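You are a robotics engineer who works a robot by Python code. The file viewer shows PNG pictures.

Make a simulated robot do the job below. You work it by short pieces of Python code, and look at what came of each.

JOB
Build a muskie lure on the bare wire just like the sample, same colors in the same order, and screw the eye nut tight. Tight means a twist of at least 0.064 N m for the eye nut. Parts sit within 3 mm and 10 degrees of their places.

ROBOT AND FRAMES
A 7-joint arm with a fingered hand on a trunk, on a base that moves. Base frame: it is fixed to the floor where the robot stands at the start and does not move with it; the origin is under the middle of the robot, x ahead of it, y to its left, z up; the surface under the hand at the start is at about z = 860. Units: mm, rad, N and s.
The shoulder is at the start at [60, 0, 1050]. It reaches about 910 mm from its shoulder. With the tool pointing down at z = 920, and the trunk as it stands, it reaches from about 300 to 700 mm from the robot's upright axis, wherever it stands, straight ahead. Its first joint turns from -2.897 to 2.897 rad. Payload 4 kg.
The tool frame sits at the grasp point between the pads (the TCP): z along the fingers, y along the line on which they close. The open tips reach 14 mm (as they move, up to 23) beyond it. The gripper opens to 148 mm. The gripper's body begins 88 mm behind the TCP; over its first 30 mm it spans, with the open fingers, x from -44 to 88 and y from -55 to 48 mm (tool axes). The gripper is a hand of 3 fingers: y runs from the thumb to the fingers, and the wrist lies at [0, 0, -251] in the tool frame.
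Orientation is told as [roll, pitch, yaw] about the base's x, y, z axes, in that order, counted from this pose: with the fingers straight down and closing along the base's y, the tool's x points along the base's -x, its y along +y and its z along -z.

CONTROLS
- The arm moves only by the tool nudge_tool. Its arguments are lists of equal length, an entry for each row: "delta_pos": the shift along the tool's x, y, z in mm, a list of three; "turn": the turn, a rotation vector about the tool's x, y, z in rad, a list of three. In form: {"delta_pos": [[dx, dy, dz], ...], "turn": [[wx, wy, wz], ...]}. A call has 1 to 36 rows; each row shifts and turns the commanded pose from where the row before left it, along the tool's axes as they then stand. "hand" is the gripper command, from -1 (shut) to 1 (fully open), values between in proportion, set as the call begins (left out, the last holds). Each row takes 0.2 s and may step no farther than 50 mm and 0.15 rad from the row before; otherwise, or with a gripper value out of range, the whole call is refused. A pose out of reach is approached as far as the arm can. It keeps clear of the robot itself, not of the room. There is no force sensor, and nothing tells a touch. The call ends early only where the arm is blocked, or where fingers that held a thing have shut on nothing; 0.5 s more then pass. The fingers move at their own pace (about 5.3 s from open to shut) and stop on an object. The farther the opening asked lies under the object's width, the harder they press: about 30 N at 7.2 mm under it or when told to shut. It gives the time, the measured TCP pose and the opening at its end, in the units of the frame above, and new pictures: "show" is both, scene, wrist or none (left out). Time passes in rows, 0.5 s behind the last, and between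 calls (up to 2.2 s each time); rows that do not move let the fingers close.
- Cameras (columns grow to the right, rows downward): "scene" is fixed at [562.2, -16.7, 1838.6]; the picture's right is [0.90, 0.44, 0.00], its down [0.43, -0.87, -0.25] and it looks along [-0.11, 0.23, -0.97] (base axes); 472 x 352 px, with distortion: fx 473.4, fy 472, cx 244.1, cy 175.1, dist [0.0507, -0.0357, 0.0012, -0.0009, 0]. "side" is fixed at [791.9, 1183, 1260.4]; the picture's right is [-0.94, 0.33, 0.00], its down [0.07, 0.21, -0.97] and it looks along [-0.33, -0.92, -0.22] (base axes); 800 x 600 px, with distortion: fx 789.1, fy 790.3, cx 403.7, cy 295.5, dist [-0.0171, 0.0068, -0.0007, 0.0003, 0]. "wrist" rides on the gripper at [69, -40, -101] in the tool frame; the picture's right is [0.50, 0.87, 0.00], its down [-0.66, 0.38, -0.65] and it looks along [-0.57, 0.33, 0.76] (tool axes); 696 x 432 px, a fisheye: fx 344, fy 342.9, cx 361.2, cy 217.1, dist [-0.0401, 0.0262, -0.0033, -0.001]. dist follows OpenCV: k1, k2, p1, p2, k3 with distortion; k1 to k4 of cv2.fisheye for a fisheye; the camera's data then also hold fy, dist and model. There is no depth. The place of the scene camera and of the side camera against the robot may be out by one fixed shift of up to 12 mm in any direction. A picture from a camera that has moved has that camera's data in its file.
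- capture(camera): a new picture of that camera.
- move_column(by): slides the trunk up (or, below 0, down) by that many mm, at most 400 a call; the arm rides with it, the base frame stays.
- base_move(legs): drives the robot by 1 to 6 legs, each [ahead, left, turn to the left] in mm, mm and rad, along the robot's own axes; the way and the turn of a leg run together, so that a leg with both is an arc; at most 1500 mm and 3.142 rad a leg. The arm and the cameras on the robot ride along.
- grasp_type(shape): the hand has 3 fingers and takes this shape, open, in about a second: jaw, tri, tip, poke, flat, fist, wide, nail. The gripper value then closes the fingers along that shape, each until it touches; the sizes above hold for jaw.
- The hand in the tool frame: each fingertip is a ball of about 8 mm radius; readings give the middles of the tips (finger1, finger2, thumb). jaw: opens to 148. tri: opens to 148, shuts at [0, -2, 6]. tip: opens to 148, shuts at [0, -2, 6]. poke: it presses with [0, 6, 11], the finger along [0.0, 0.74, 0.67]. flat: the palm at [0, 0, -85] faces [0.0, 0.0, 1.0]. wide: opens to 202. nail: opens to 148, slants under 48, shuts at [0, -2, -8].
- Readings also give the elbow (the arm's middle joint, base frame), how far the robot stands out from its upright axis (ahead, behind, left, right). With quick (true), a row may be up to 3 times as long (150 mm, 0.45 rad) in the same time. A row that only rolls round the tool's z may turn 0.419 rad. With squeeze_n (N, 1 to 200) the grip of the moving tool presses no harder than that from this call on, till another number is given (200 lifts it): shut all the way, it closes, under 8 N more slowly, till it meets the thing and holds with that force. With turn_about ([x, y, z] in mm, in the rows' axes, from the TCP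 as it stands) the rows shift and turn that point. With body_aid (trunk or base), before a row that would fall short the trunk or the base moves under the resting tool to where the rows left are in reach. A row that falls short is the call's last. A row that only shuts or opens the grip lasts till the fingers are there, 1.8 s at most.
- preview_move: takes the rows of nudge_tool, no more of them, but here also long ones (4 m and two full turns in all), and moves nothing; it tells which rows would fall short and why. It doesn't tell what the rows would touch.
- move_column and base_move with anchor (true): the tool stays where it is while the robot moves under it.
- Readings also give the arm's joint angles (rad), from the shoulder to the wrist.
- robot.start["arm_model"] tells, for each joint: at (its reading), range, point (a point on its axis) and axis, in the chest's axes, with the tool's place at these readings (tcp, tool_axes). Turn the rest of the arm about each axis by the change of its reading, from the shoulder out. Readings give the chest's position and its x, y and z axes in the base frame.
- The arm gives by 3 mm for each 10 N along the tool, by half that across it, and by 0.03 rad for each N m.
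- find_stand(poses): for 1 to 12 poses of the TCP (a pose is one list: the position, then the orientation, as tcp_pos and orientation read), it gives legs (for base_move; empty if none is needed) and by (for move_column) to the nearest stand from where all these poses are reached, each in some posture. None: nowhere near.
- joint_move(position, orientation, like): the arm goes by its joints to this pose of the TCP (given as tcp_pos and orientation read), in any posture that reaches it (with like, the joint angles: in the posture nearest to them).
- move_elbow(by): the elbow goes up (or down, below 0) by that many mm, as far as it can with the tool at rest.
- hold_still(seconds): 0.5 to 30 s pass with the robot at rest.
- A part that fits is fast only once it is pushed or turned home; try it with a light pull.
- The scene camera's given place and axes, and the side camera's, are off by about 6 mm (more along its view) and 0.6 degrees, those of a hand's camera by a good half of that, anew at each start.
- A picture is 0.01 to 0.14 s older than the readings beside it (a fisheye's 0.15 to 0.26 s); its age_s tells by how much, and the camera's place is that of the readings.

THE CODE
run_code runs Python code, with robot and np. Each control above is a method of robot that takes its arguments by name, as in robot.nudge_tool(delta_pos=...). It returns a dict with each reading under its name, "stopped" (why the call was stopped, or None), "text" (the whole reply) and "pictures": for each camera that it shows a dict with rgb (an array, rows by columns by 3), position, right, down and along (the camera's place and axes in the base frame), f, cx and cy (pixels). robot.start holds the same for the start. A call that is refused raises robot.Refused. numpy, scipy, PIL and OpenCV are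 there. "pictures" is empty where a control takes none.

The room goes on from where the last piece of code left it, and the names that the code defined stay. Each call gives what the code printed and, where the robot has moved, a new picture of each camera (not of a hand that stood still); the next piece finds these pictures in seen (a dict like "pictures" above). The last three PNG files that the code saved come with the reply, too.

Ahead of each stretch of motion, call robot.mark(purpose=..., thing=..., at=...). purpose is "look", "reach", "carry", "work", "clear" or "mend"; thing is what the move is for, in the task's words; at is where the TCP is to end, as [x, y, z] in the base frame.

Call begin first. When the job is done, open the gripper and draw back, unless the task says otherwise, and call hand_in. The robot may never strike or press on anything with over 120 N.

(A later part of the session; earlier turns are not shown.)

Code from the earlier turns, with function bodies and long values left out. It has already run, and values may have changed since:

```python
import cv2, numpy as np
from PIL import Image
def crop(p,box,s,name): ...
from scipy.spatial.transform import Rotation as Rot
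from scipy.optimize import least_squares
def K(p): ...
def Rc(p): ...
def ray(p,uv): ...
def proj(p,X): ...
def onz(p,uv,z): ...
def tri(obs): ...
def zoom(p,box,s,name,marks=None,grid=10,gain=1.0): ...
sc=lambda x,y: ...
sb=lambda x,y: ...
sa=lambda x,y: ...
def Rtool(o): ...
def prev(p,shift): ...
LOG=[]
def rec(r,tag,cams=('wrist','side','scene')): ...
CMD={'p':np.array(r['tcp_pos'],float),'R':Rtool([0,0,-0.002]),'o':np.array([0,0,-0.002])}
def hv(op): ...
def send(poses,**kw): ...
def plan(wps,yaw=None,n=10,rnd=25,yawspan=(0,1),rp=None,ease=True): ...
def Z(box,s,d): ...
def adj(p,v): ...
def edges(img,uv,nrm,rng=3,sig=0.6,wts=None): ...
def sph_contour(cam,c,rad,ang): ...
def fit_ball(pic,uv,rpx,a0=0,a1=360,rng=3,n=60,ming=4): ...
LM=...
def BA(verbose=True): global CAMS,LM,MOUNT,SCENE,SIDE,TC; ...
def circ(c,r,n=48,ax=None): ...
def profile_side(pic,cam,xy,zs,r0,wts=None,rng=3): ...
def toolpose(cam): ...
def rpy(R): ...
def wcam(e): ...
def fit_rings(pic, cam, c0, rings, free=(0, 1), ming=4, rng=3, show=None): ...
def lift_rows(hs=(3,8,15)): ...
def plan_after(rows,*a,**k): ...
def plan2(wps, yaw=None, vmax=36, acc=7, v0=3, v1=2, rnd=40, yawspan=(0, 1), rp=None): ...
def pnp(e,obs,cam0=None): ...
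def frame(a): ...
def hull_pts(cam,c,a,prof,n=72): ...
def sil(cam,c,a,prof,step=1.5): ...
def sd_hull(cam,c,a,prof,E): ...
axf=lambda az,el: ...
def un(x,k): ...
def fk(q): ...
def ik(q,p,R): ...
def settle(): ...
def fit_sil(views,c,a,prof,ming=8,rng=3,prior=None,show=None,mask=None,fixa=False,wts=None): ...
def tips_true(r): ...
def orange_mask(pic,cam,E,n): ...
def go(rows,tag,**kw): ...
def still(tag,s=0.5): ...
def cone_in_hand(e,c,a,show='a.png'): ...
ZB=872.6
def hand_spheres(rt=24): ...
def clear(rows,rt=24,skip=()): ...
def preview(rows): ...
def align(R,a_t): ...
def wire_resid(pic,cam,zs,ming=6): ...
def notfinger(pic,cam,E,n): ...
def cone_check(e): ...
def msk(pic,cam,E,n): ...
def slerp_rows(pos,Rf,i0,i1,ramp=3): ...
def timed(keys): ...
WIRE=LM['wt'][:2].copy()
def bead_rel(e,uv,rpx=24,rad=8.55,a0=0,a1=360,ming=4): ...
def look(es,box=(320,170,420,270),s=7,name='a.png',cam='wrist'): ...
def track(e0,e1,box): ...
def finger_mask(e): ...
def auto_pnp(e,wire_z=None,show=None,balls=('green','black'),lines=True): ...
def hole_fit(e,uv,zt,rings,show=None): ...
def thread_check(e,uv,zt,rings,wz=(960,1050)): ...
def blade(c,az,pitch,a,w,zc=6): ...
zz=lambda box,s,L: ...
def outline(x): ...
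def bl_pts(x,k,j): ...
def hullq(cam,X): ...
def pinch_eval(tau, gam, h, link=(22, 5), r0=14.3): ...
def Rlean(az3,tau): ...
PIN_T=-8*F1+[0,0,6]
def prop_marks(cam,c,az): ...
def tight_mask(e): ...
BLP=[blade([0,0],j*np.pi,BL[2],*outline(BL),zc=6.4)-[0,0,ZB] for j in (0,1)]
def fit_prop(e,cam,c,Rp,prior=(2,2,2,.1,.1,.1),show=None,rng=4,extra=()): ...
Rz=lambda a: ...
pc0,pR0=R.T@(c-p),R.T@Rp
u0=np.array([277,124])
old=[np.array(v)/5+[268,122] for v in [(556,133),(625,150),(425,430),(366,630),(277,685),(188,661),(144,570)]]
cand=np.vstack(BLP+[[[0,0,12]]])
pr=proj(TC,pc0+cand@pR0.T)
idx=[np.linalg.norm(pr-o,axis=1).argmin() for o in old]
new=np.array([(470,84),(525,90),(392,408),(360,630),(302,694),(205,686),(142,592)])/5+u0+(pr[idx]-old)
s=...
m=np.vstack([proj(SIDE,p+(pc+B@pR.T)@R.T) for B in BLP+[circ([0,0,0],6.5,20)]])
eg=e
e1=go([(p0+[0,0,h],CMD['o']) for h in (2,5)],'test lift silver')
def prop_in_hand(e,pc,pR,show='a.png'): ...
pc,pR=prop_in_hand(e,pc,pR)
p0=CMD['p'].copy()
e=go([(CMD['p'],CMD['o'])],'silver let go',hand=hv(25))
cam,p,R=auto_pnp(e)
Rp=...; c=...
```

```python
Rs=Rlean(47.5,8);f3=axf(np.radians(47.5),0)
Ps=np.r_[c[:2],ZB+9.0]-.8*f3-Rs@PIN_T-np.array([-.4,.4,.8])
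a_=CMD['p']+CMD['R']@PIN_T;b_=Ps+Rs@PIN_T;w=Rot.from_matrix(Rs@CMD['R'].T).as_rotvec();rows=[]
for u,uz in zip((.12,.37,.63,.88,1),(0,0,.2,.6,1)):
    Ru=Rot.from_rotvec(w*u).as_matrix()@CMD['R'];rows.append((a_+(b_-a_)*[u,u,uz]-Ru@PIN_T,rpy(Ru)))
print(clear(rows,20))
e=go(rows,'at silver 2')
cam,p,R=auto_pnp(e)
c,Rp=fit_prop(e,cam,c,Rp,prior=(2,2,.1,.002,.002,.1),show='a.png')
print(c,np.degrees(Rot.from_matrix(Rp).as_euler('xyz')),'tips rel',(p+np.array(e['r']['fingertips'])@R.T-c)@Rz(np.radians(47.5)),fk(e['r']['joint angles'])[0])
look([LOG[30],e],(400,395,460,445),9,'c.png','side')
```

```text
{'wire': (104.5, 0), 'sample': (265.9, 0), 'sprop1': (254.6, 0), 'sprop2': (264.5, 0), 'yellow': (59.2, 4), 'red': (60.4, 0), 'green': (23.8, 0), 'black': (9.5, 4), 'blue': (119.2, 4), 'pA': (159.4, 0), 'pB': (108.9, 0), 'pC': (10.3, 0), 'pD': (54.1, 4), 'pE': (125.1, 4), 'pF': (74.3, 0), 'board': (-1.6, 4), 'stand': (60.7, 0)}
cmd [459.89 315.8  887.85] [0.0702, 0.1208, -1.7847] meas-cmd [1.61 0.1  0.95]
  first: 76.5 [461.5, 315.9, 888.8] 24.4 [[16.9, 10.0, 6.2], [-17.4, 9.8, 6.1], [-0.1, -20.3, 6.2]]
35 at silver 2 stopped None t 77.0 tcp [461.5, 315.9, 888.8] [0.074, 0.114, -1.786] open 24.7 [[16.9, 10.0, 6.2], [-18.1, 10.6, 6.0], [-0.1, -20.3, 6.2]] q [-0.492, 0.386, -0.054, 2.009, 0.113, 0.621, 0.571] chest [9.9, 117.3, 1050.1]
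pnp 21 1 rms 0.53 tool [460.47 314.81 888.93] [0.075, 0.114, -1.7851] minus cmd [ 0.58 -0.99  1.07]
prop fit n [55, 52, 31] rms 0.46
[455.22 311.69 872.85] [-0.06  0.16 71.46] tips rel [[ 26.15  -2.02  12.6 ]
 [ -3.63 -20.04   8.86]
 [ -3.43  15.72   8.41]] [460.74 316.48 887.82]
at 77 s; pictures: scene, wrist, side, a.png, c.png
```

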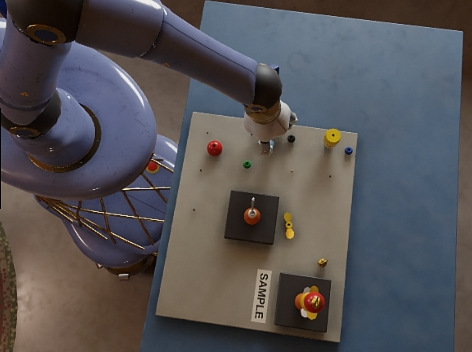

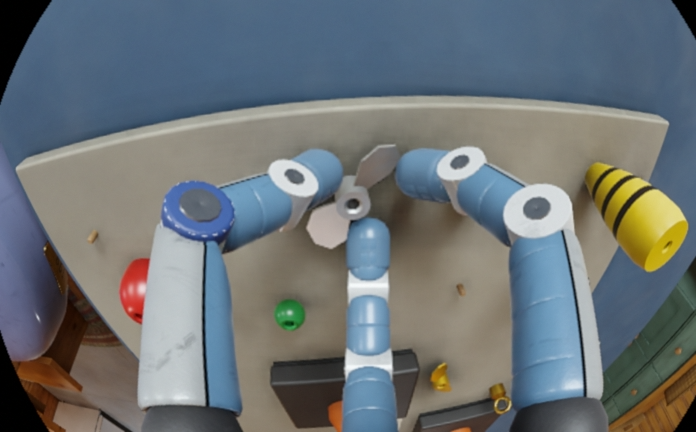

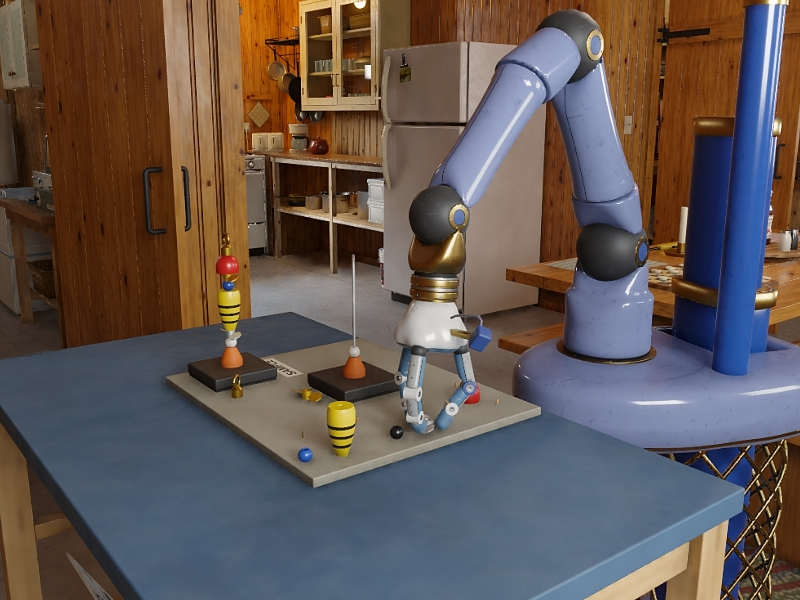

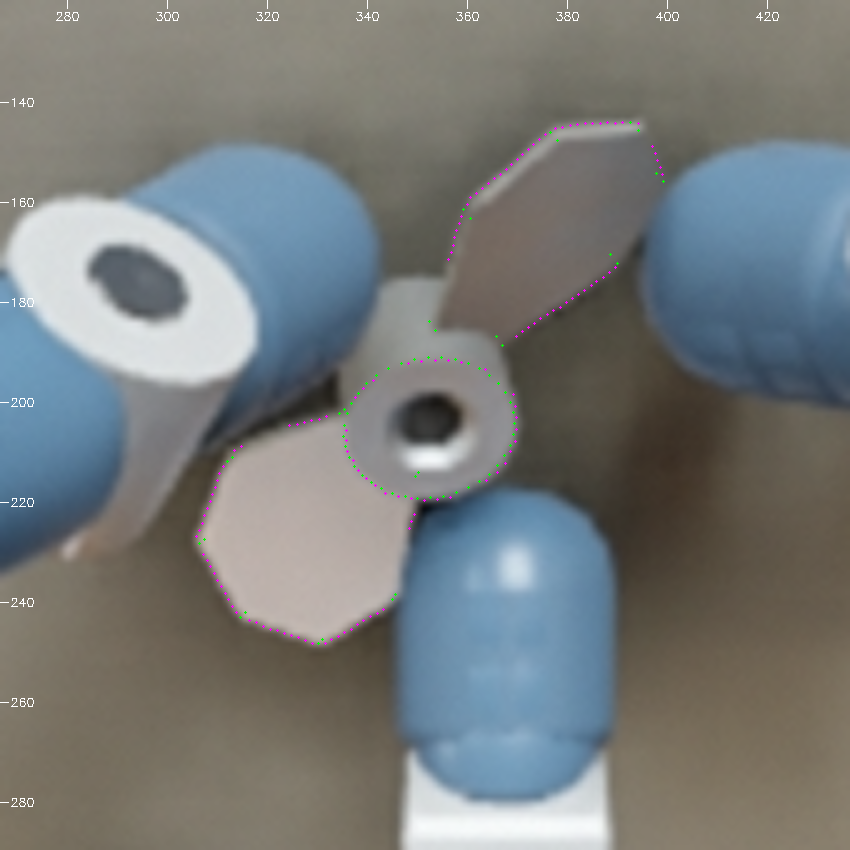

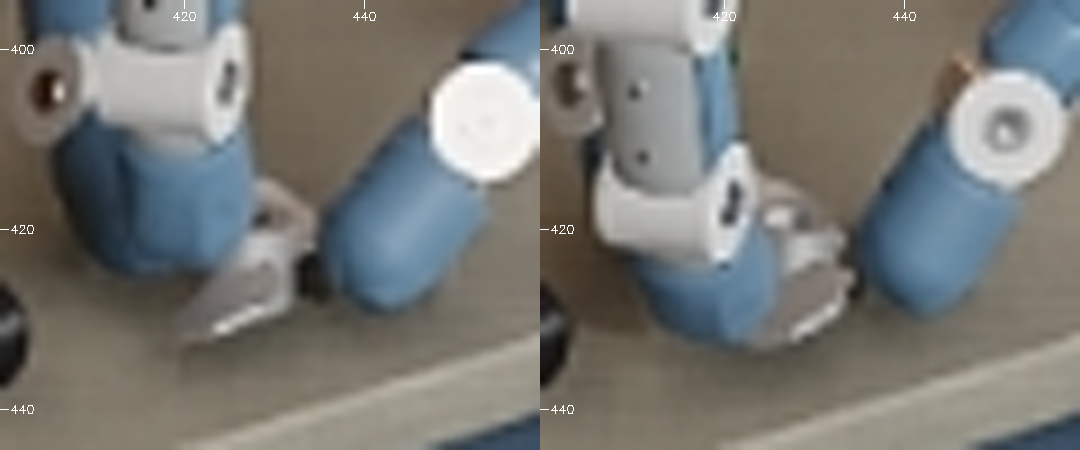

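```python
dq=np.array([-1.1,1.4,0.1]);q=CMD['p']+dq
e=go([(q,CMD['o'])]*3,'grip silver 2',hand=-1,squeeze_n=4)
pc,pR=prop_in_hand(e,R.T@(c-p-dq),R.T@Rp)
look([LOG[35],e],(400,395,460,445),9,'c.png','side')
```

```text
cmd [458.79 317.2  887.95] [0.0702, 0.1208, -1.7847] meas-cmd [1.91 0.2  1.45]
  first: 78.1 [460.7, 317.4, 889.4] 9.8 [[9.6, 5.1, 6.8], [-14.3, 7.5, 6.0], [0.3, -15.1, 6.8]]
36 grip silver 2 stopped None t 78.6 tcp [460.7, 317.3, 889.0] [0.072, 0.123, -1.787] open 10.6 [[5.9, 5.4, 4.6], [-12.2, 8.0, 5.6], [-0.2, -14.1, 5.9]] q [-0.489, 0.384, -0.049, 2.011, 0.124, 0.62, 0.565] chest [10.0, 117.3, 1050.1]
prop fit n [37, 35, 7] rms 0.44
depth corr 2.82 in tool [-10.55  -4.69  16.03] axis world [0.035, 0.149, 0.988] az 74.1 tips in prop [[13.1, -8.4, 16.1], [-3.9, -12.2, 10.5], [6.7, 10.6, 11.9]]
at 79 s; pictures: scene, wrist, side, a.png, c.png
```

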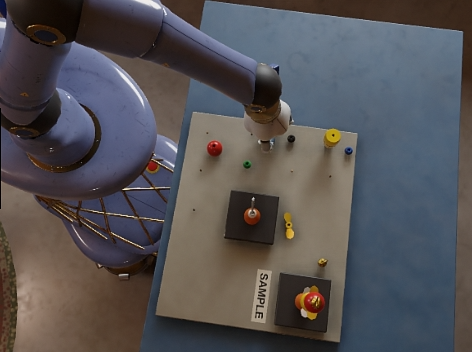

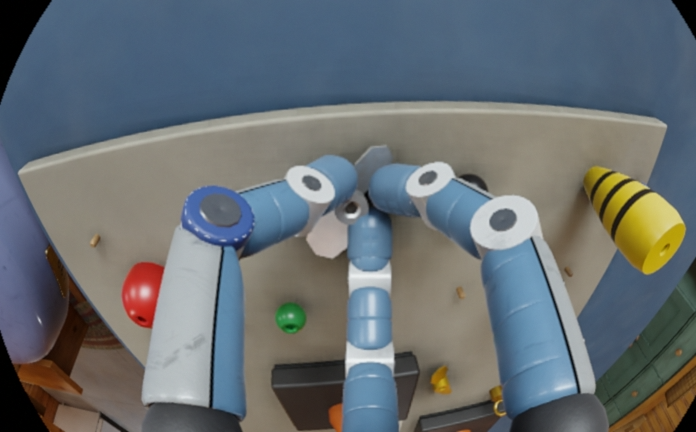

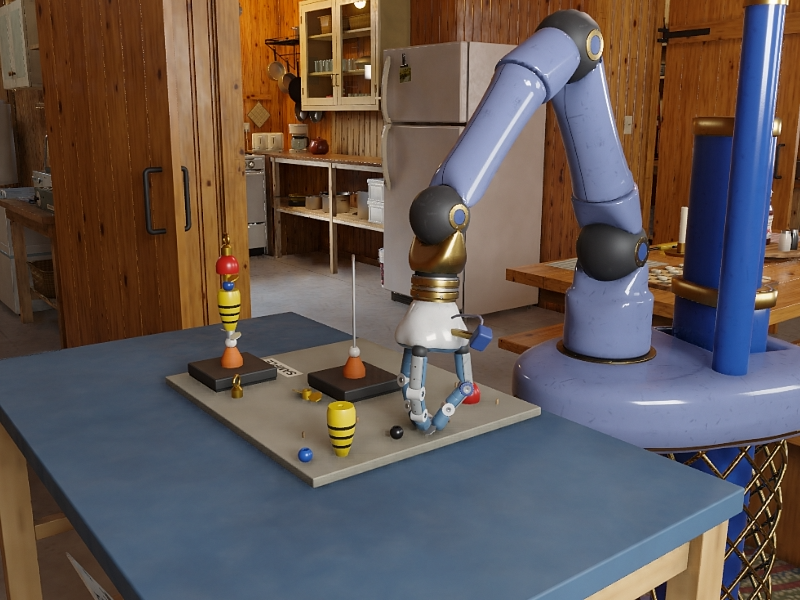

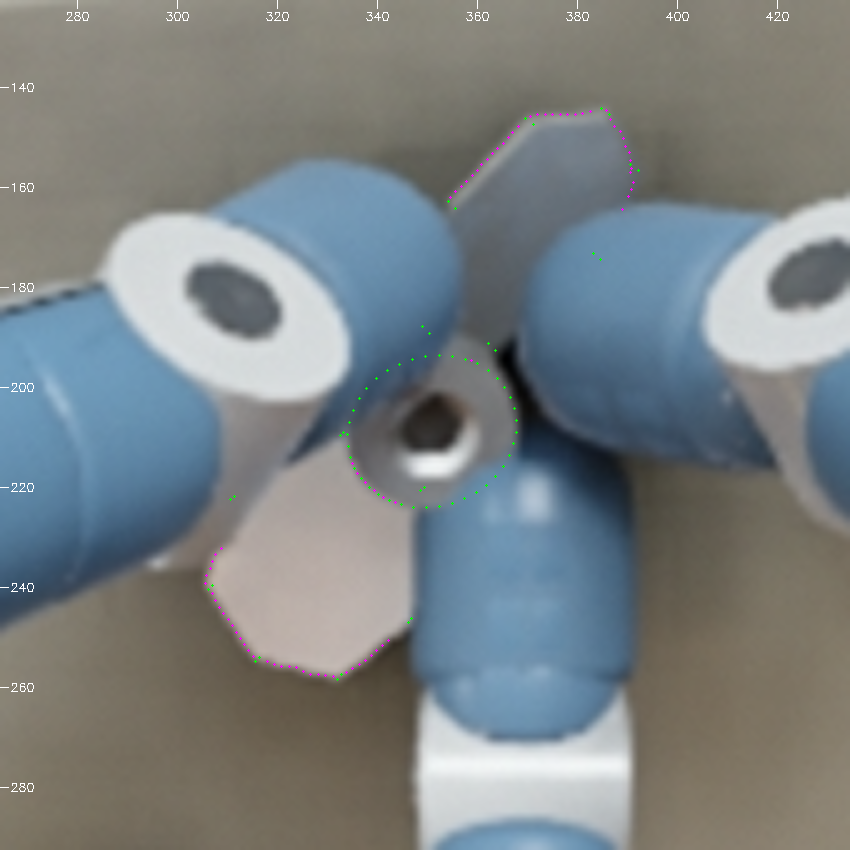

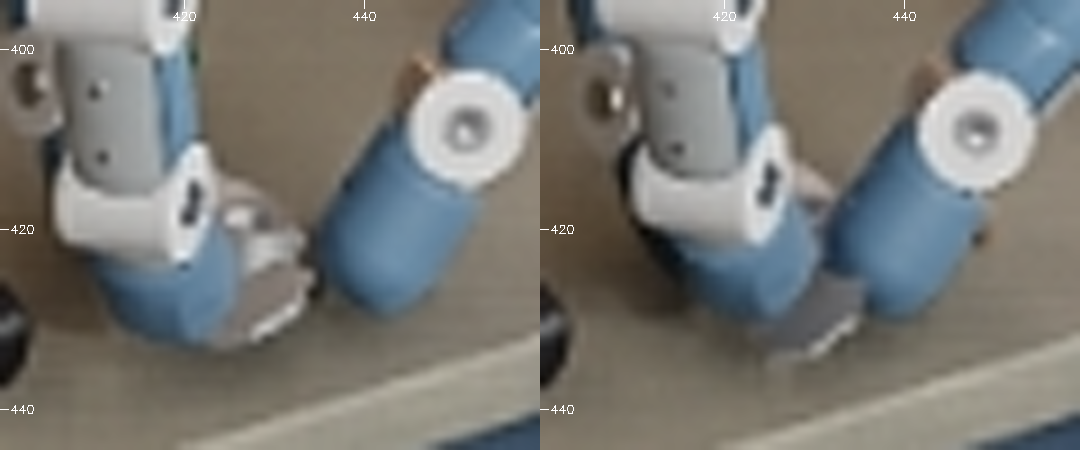

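```python
robot.mark(purpose='carry',thing='silver propeller',at=[502,142,1010])
eg=e;p0=CMD['p'].copy()
e1=go([(p0+[0,0,h],CMD['o']) for h in (1.5,4,7)],'test lift silver 2')
e=still('wait',1.0)
pc,pR=prop_in_hand(e1,pc,pR);pc,pR=prop_in_hand(e,pc,pR)
look([eg,e1,e],(295,130,405,275),5,'b.png');look([eg,e1,e],(400,395,460,445),9,'c.png','side')
```

```text
cmd [458.79 317.2  894.95] [0.0702, 0.1208, -1.7847] meas-cmd [ 0.61 -0.4  -0.65]
  first: 79.7 [459.4, 316.8, 894.3] 9.4 [[4.9, 2.1, 4.9], [-11.0, 6.6, 6.2], [-0.2, -14.1, 5.9]]
37 test lift silver 2 stopped None t 80.2 tcp [459.6, 316.9, 894.2] [0.07, 0.122, -1.786] open 10.4 [[4.5, 2.1, 5.2], [-11.9, 7.0, 5.6], [-0.2, -14.1, 5.9]] q [-0.489, 0.372, -0.049, 2.007, 0.122, 0.637, 0.567] chest [10.1, 117.3, 1050.1]
38 wait stopped None t 81.2 tcp [459.6, 316.9, 894.2] [0.07, 0.122, -1.786] open 10.3 [[4.5, 2.1, 5.2], [-11.9, 7.0, 5.6], [-0.2, -14.1, 5.9]] q [-0.489, 0.372, -0.049, 2.007, 0.122, 0.637, 0.567] chest [10.1, 117.3, 1050.1]
prop fit n [32, 31, 6] rms 0.46
depth corr 2.27 in tool [-10.4   -5.18  14.52] axis world [0.093, 0.221, 0.971] az 72.6 tips in prop [[11.0, -5.0, 14.7], [-3.8, -11.5, 9.1], [5.8, 10.5, 10.6]]
prop fit n [27, 33, 5] rms 0.39
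depth corr 2.25 in tool [-10.43  -5.42  14.59] axis world [0.105, 0.203, 0.973] az 71.2 tips in prop [[11.3, -4.7, 14.7], [-3.4, -11.7, 9.4], [5.8, 10.6, 10.5]]
at 81 s; pictures: scene, wrist, side, a.png, b.png, c.png
```

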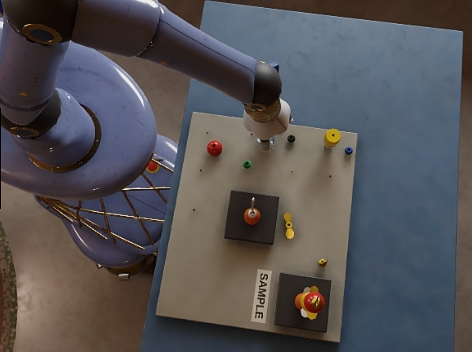

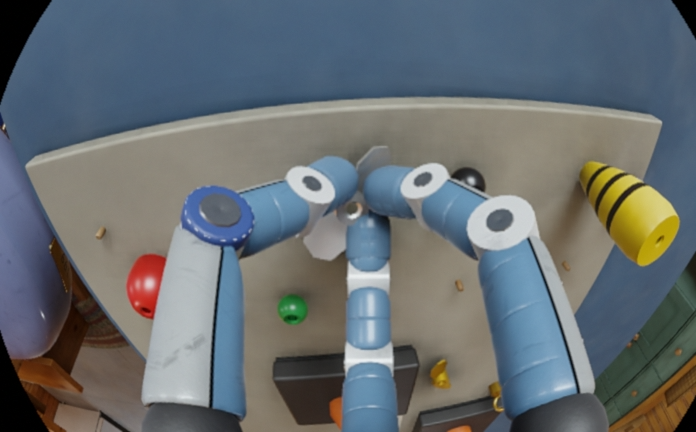

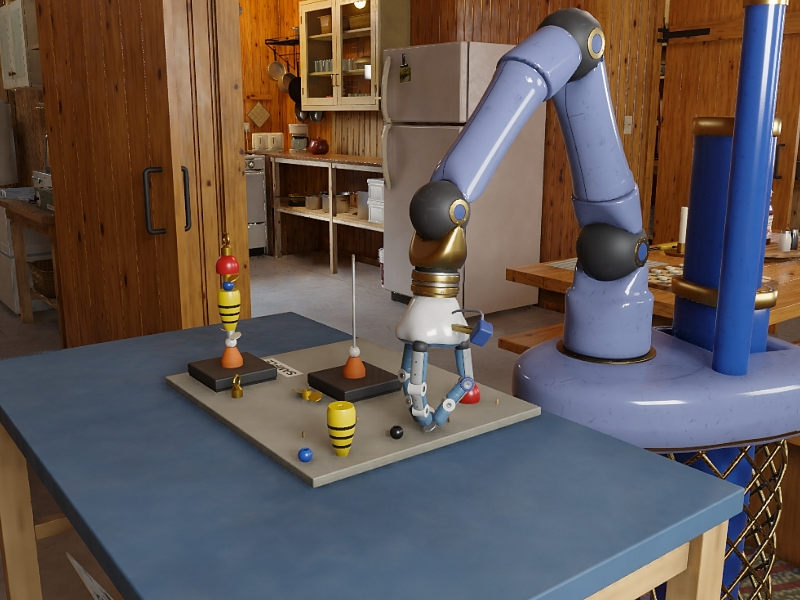

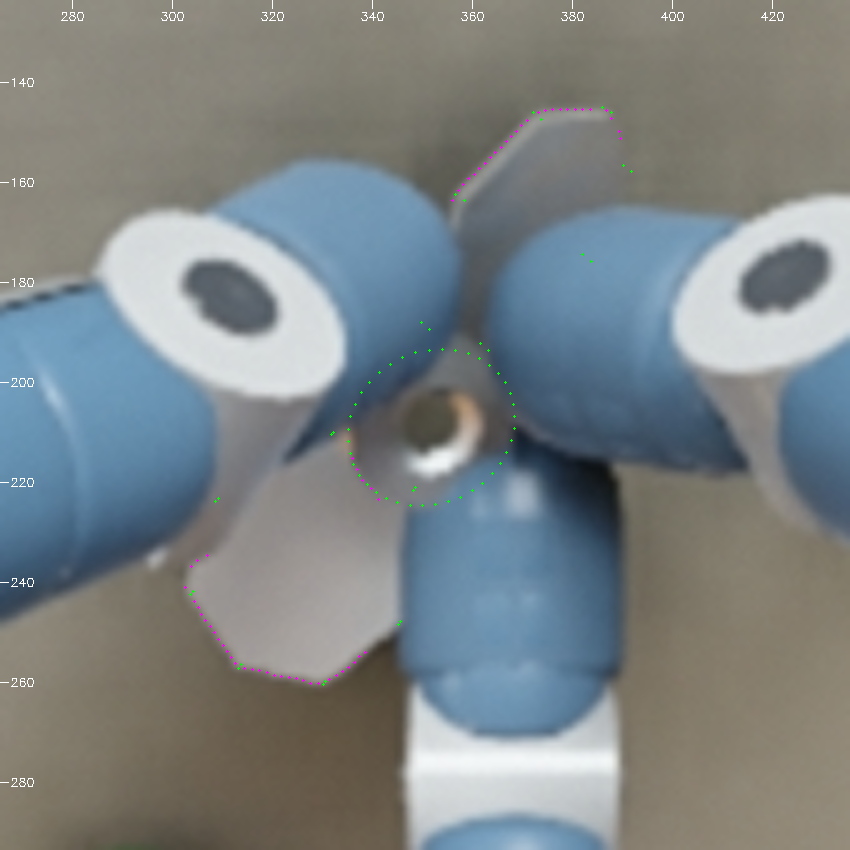

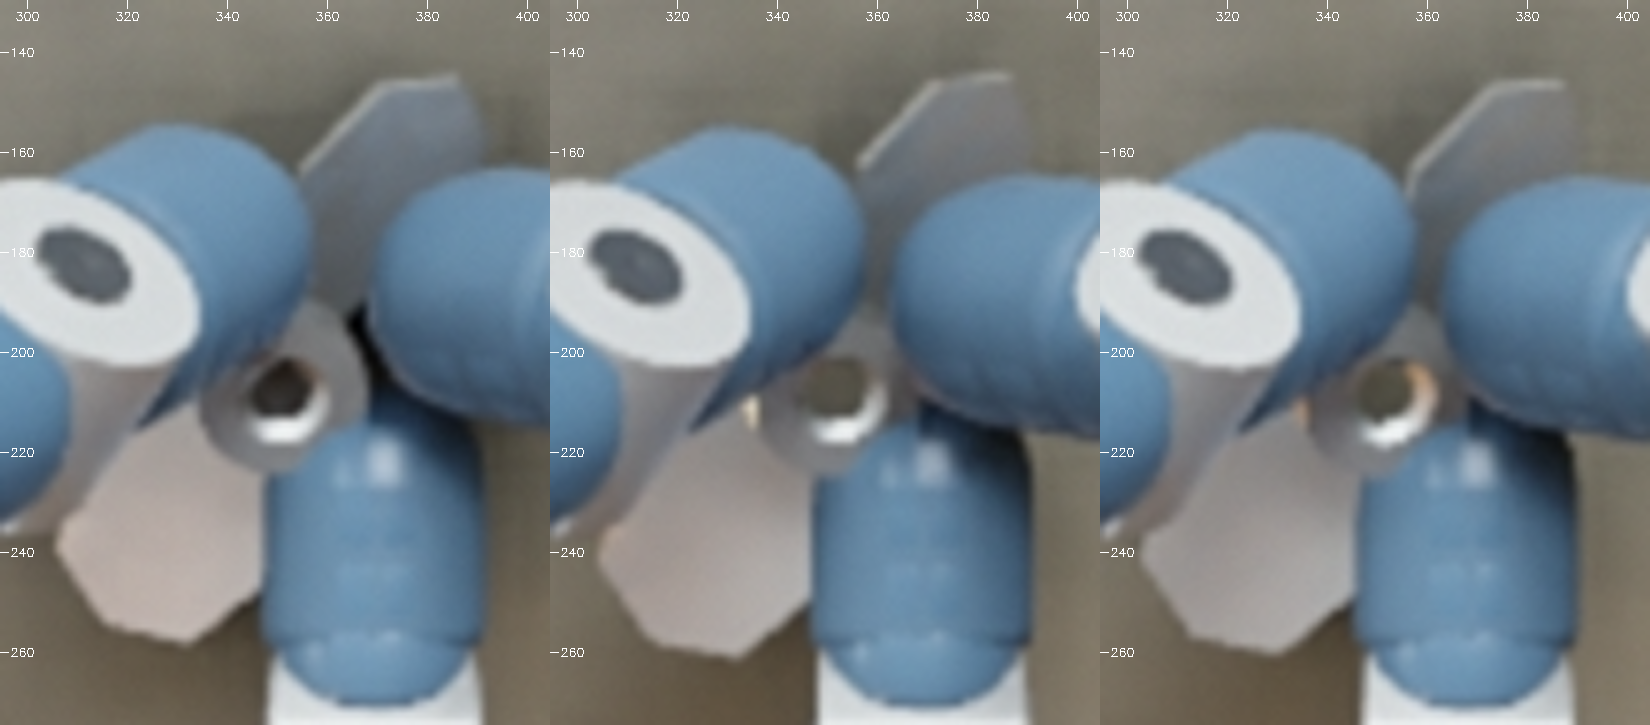

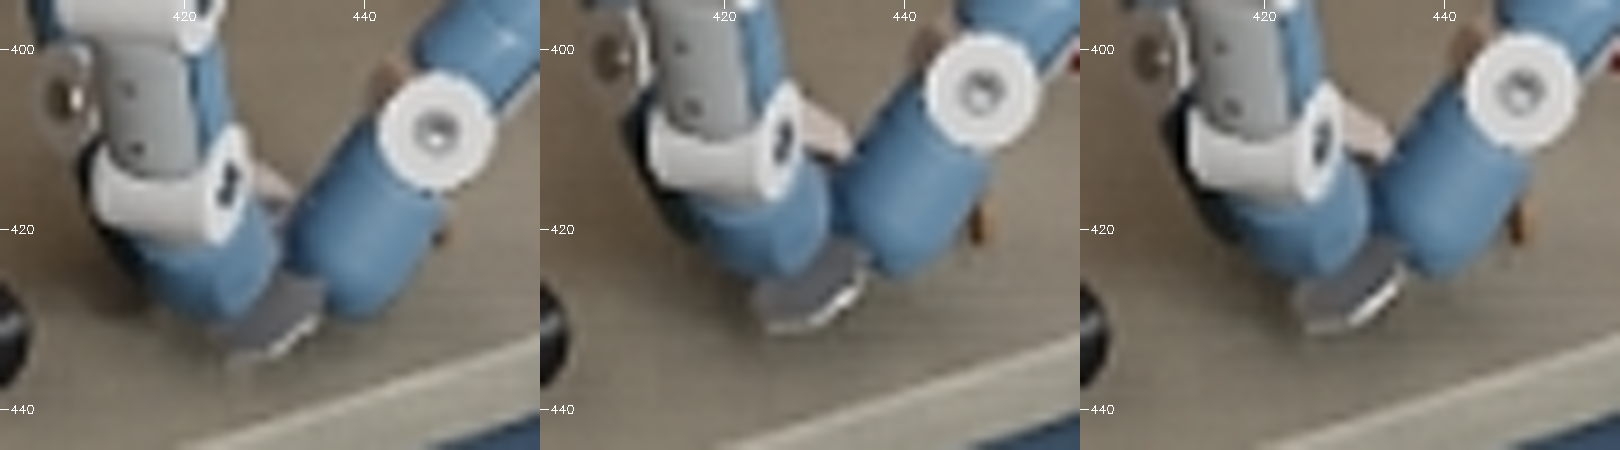

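```python
for (a,b),z in ((((822,930),(808,1097)),1028),(((785,935),(772,1088)),941)):
    d=onz(SCENE,sc(*a),z)-onz(SCENE,sc(*b),z);print(np.degrees(np.arctan2(d[1],d[0])),np.linalg.norm(d))
d=LM['bNE']-LM['bSE'];AZS=np.arctan2(d[1],d[0]);print(np.degrees(AZS))
dr=pc+pR@[0,0,9]-TC['position'];dr/=np.linalg.norm(dr);pc_=pc-1.1*dr
Rf=Rz(AZS)@pR.T;Pf=np.r_[WIRE,1076.5]-Rf@pc_;print(Pf,Rf[:,2])
p0=CMD['p']
pos=plan2([p0+[0,0,70],[466,285,Pf[2]+20],Pf+[0,0,20],Pf],rnd=60,vmax=26,acc=6);rows=slerp_rows(pos,Rf,3,len(pos)-4)
print(len(rows),clear(rows,14));print(preview(rows))
e=go(rows,'silver over wire')
pc,pR=prop_in_hand(e,pc,pR)
cam,p,R=auto_pnp(e,(945,1030),show='c.png')
m=np.vstack([proj(SIDE,p+(pc+B@pR.T)@R.T) for B in BLP+[circ([0,0,0],6.5,20)]])
zoom(e['side'],(318,215,388,275),16,'b.png',marks=m)
```

```text
109.19233091863443 53.03792803765979
109.36376595940318 53.84039238983453
108.30125832643262
[ 503.59  143.45 1093.34] [-0.03  0.36 -0.93]
20 {'wire': (10.1, 19), 'sample': (109.1, 19), 'sprop1': (180.2, 19), 'sprop2': (121.7, 19), 'yellow': (64.2, 0), 'red': (78.9, 0), 'green': (41.4, 0), 'black': (16.6, 0), 'blue': (125.5, 0), 'pA': (178.5, 0), 'pB': (133.8, 0), 'pC': (19.4, 0), 'pD': (61.2, 0), 'pE': (130.0, 0), 'pF': (95.3, 0), 'board': (6.7, 0), 'stand': (78.4, 0)}
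max step 24.95573659024739 0.05749680273263825
every row is in reach
fingertips at the last pose, as now bent (base frame): [[505.0, 151.0, 1091.0], [516.0, 138.0, 1086.0], [491.0, 141.0, 1086.0]]
cmd [ 503.59  143.45 1093.34] [0.1333, 0.3433, -1.1184] meas-cmd [1.81 0.45 1.46]
  first: 85.4 [505.4, 143.9, 1094.8] 9.6 [[4.6, 2.5, 4.0], [-12.8, 6.3, 5.8], [0.3, -13.2, 6.0]]
39 silver over wire stopped None t 85.9 tcp [505.3, 144.0, 1094.9] [0.129, 0.345, -1.122] open 9.6 [[4.6, 2.5, 4.0], [-12.8, 6.3, 5.8], [0.3, -13.2, 6.0]] q [0.012, 0.267, -0.155, 1.536, 0.4, 1.445, -0.663] chest [10.1, 117.3, 1050.1]
prop fit n [33, 28, 4] rms 0.34
depth corr 1.96 in tool [-10.52  -5.25  14.91] axis world [-0.014, 0.003, 1.0] az 107.8 tips in prop [[10.9, -4.9, 16.3], [-4.3, -11.0, 9.0], [6.1, 9.9, 11.1]]
pnp 32 0 rms 0.46 tool [ 505.07  143.57 1092.58] [0.1294, 0.3436, -1.1247] minus cmd [ 1.48  0.12 -0.76]
at 86 s; pictures: scene, wrist, side, a.png, c.png, b.png
```

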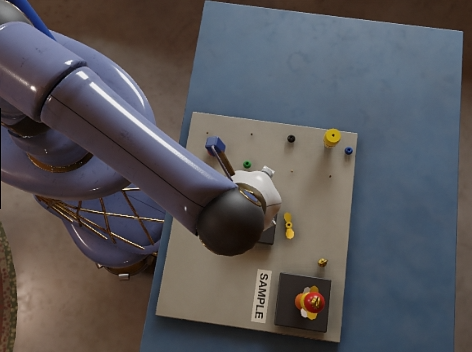

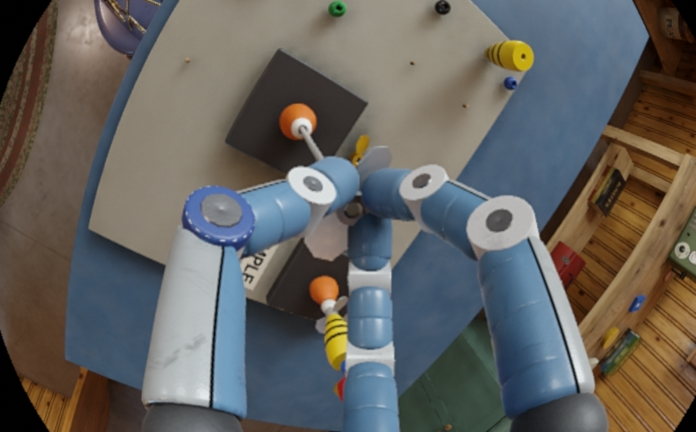

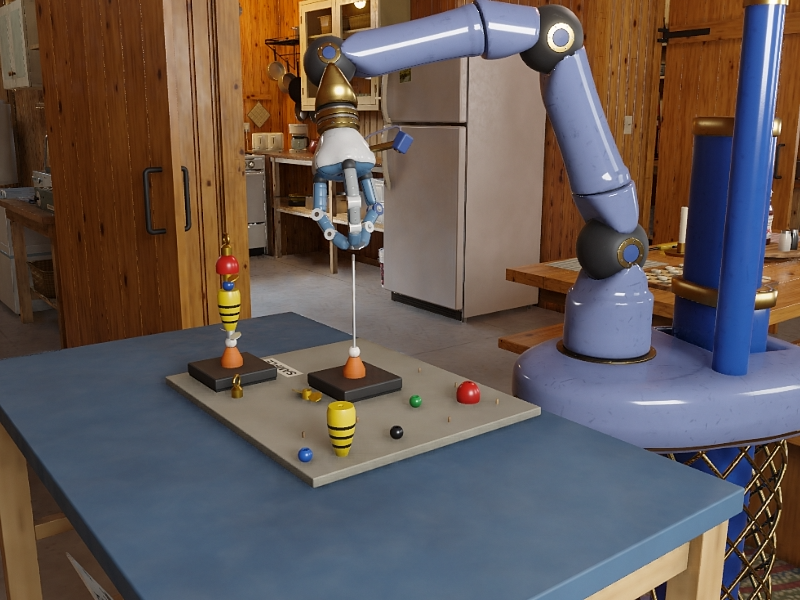

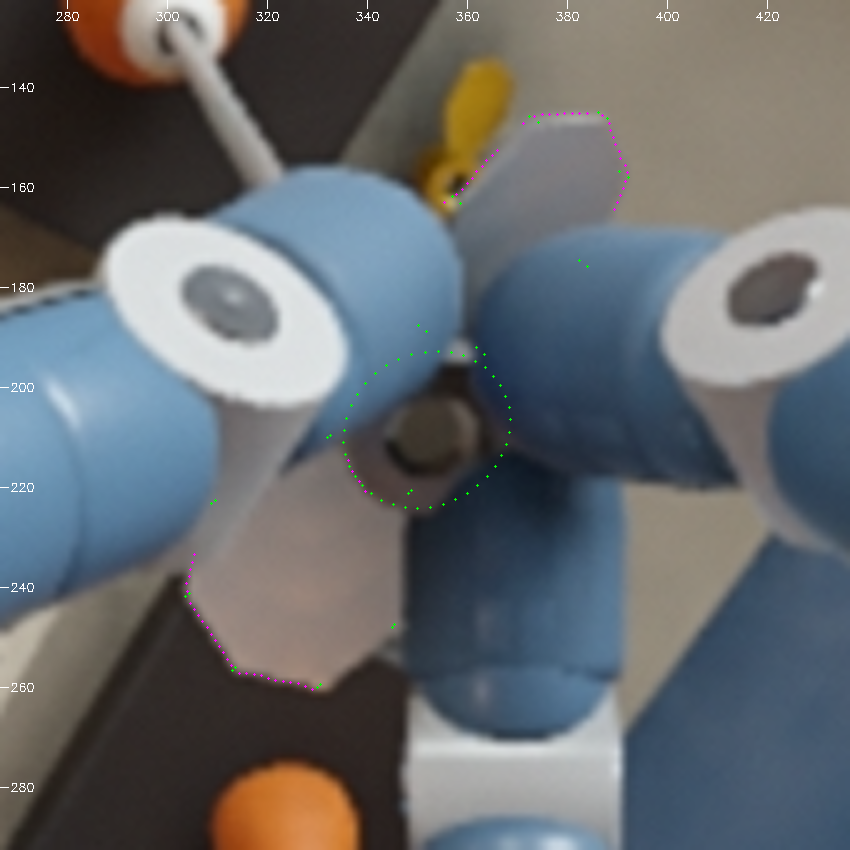

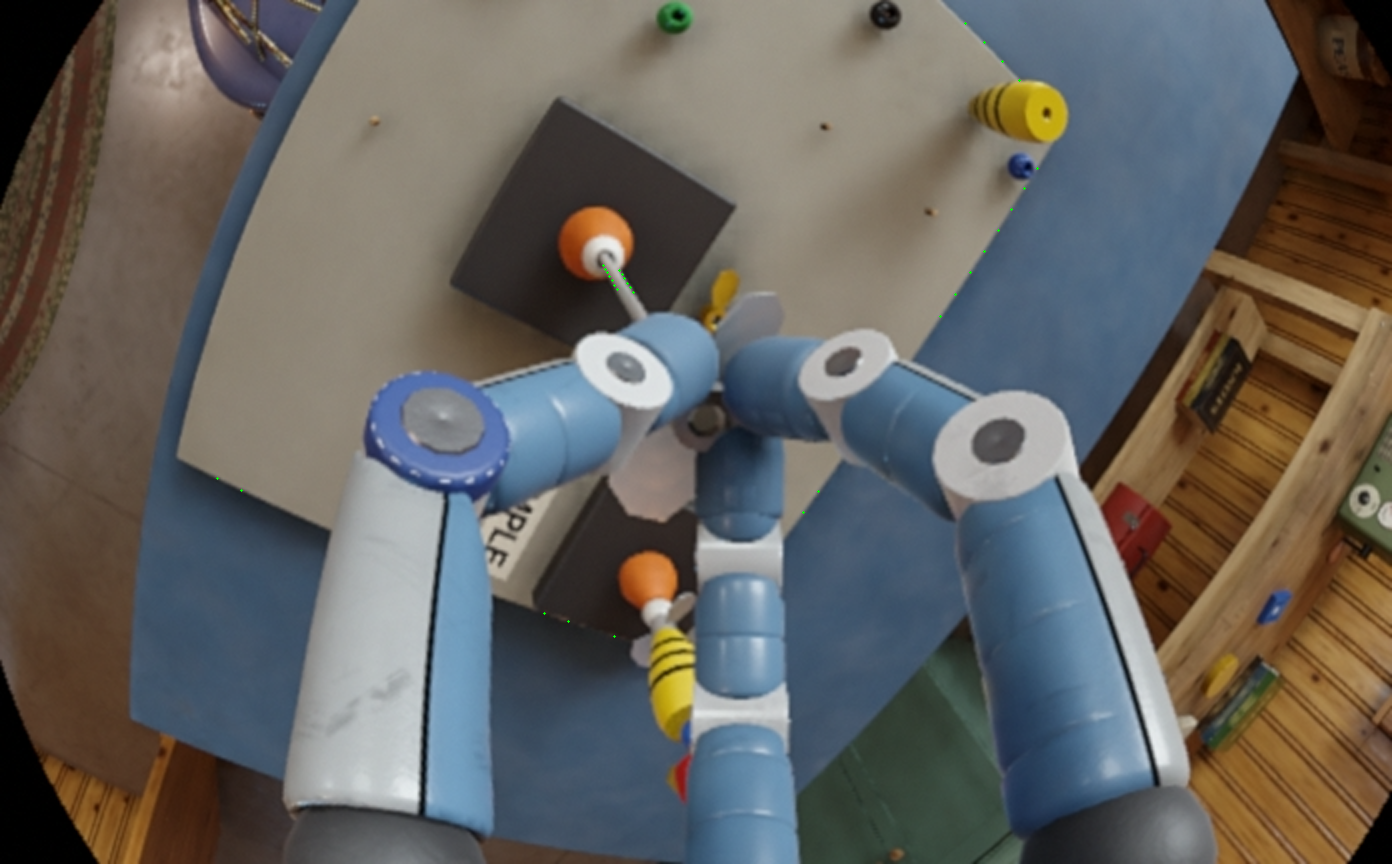

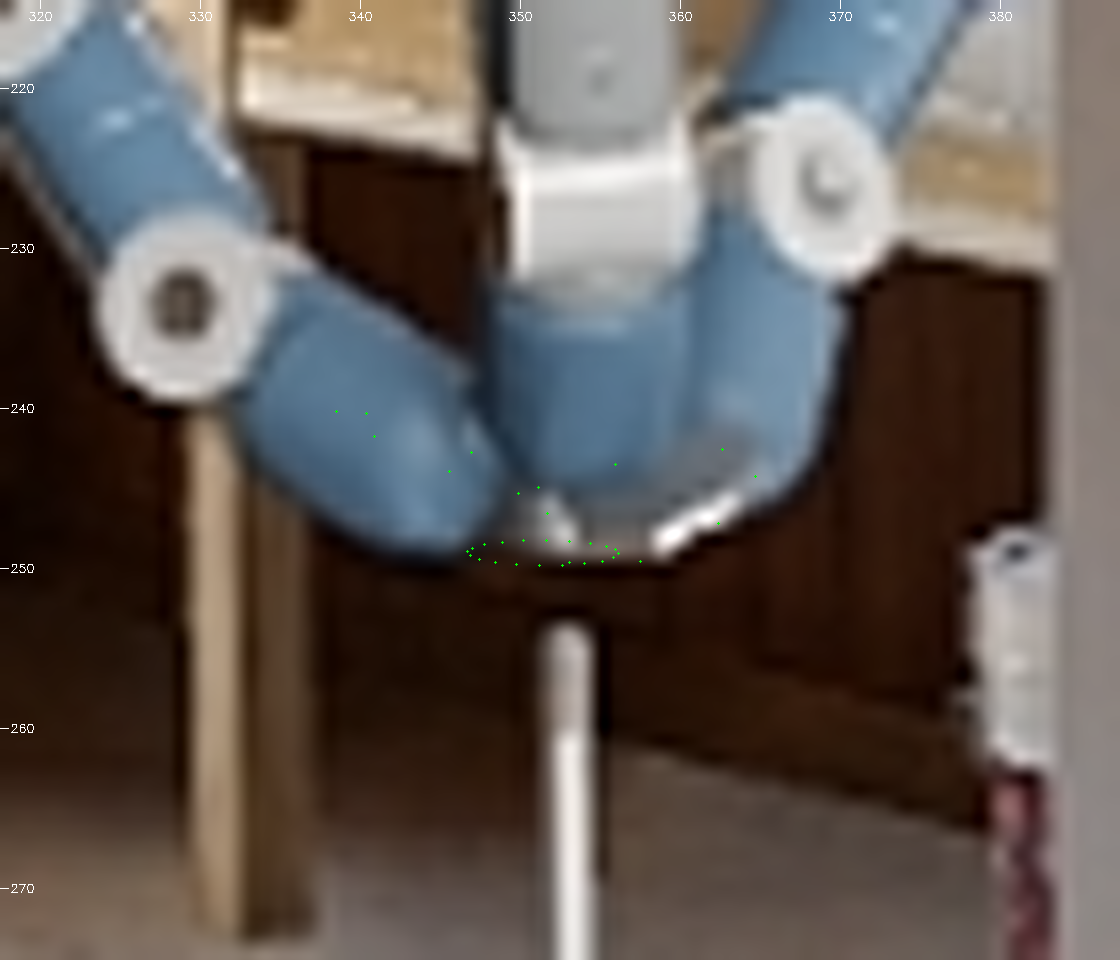

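```python
import inspect
def auto_pnp(e,wire_z=None,show=None,balls=('green','black'),rings=(),stand=True):
    cam0=wcam(e);pic=e['wrist'];M=finger_mask(e);v=np.zeros(6)
    def vis(uv,b=5):
        k=(uv[:,0]>b)&(uv[:,0]<695-b)&(uv[:,1]>b)&(uv[:,1]<431-b)&(np.hypot(uv[:,0]-361,uv[:,1]-217)<355);q=np.clip(uv.round().astype(int),0,[695,431]);return k&(M[q[:,1],q[:,0]]==0)
    segs=[('La','Lb'),('Lb','Lc'),('Lc','Ld'),('Ld','La'),('bNW','bNE'),('bNE','bSE'),('bSE','bSW'),('bSW','bNW')]
    X=[];T=[]
    for a,b in segs:
        L=np.linalg.norm(LM[b]-LM[a])
        for s in np.linspace(.08,.92,int(L/(5 if a[0]=='L' else 18))):X.append(LM[a]*(1-s)+LM[b]*s);T.append((LM[b]-LM[a])/L)
    if stand:
        for k in range(4):
            n=axf(AZS+k*np.pi/2,0);t=np.cross([0,0,1.],n)
            if (cam0['position'][:2]-WIRE)@n[:2]<45:
                for s in np.linspace(-42,42,8):X.append(np.r_[WIRE,891.8]+49.7*n+s*t);T.append(t)
    if wire_z is not None:
        d=np.r_[WIRE-cam0['position'][:2],0];l=np.array([d[1],-d[0],0])/np.linalg.norm(d)
        for z in np.linspace(*wire_z,14):
            for sg in (-1,1):X.append(np.r_[WIRE,z]+sg*2.0*l);T.append([0,0,1.])
    X=np.array(X);T=np.array(T);B=[]
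    for k in balls:
        u=proj(cam0,LM[k]);rp=8.55*344/np.linalg.norm(LM[k]-cam0['position'])
        if vis(u[None],rp*.6)[0]:
            try:
                x,E,sd=fit_ball(pic,u,rp,*((-30,210) if u[1]<rp+3 else (0,360)),rng=4)
                if sd<.6 and abs(x[2]*3.44/rp-1)<.08:B.append((LM[k],x[:2]))
            except Exception as ex:pass
    for it in range(4):
        cam=adj(cam0,v);uv=proj(cam,X);t=proj(cam,X+T*.2)-uv;n=np.c_[t[:,1],-t[:,0]];n/=np.linalg.norm(n,axis=1)[:,None]
        k=vis(uv);E,g=edges(pic['rgb'],uv[k],n[k],3.5 if it<2 else 1.5);kk=g>8;Xk=X[k][kk];E=E[kk];N=n[k][kk]
        def f(v):
            c=adj(cam0,v);r_=np.sum((proj(c,Xk)-E)*N,1)/.6;r_=np.sign(r_)*np.sqrt(np.log1p(r_**2))
            return np.concatenate([r_,v/[.9,.9,.9,.002,.002,.002]]+[(proj(c,a)-b)/.25 for a,b in B])
        s=least_squares(f,v,x_scale=[1,1,1,.003,.003,.003]);v=s.x
    cam=adj(cam0,v);p,R=toolpose(cam)
    print('pnp',len(E),len(B),'rms',np.std(s.fun).round(2),'tool',p,rpy(R).round(4).tolist(),'minus cmd',p-e['r']['cmd'][0])
    if show:zoom(pic,(0,0,696,432),2,show,marks=proj(cam,Xk),grid=0)
    return cam,p,R
_=auto_pnp(LOG[27],(950,1030))
def prop_err(e,pc,pR,wz=(945,1000),balls=('green','black','blue')):
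    cam,p,R=auto_pnp(e,wz,balls=balls);dr=pc+pR@[0,0,9]-TC['position'];dr/=np.linalg.norm(dr);b=p+R@(pc-.8*dr)
    print('base',b,'err',b[:2]-WIRE,'axis',(R@pR[:,2]).round(3).tolist())
    m=np.vstack([proj(SIDE,b+B@(R@pR).T) for B in BLP+[circ([0,0,0],6.5,20)]]);m2=proj(cam,np.array([np.r_[WIRE,z] for z in np.linspace(940,1067.5,25)]))
    Image.fromarray(np.hstack([zoom(e['wrist'],(280,110,420,250),6,None,marks=m2,grid=20),zoom(e['side'],(323,225,383,285),14,None,marks=m)])).save('b.png');return b
b=prop_err(e,pc,pR)
```

```text
pnp 126 2 rms 0.43 tool [ 502.29  138.43 1049.95] [0.0013, -0.0018, -0.2808] minus cmd [-0.65  0.78 -0.55]
pnp 56 2 rms 0.44 tool [ 505.12  143.54 1092.43] [0.1301, 0.344, -1.1227] minus cmd [ 1.53  0.09 -0.9 ]
base [ 503.83  137.97 1075.03] err [1.78 0.17] axis [-0.011, 0.004, 1.0]
at 86 s; pictures: b.png
```

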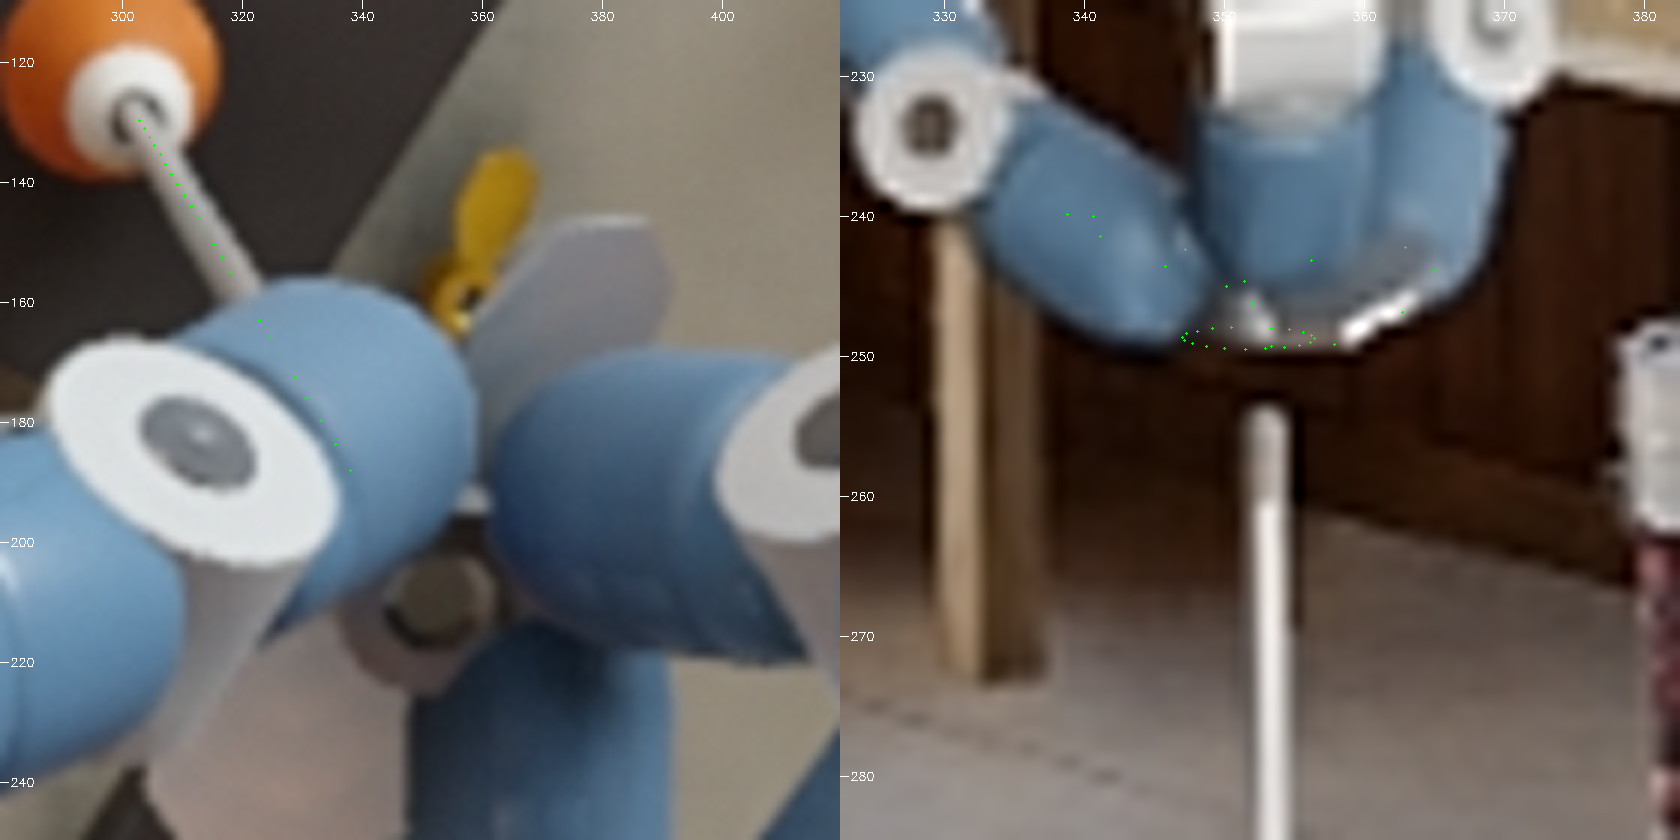

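```python
p0=CMD['p'].copy();d=np.array([-1.3,-.1,0])
e=go([(p0+d*f+[0,0,-h],CMD['o']) for f,h in ((.7,2),(1,4.2),(1,6))],'silver at tip')
pc,pR=prop_in_hand(e,pc,pR);b=prop_err(e,pc,pR)
```

```text
cmd [ 502.29  143.35 1087.34] [0.1333, 0.3433, -1.1184] meas-cmd [-0.69  1.15  0.06]
  first: 86.9 [501.6, 144.5, 1087.4] 9.6 [[4.6, 2.5, 4.0], [-12.8, 6.3, 5.8], [0.3, -13.2, 6.0]]
40 silver at tip stopped None t 87.4 tcp [501.8, 144.4, 1087.5] [0.129, 0.345, -1.122] open 9.6 [[4.6, 2.5, 4.0], [-12.8, 6.3, 5.8], [0.3, -13.2, 6.0]] q [0.014, 0.264, -0.154, 1.56, 0.4, 1.426, -0.67] chest [10.1, 117.3, 1050.1]
prop fit n [35, 30, 4] rms 0.38
depth corr 1.94 in tool [-10.42  -5.24  14.74] axis world [-0.009, 0.004, 1.0] az 108.3 tips in prop [[10.9, -4.9, 16.1], [-4.4, -11.0, 8.9], [6.2, 9.9, 10.9]]
pnp 50 2 rms 0.48 tool [ 502.99  143.38 1086.47] [0.1301, 0.3442, -1.1227] minus cmd [ 0.7   0.02 -0.87]
base [ 501.67  137.83 1069.26] err [-0.38  0.03] axis [-0.005, 0.004, 1.0]
at 87 s; pictures: scene, wrist, side, a.png, b.png
```

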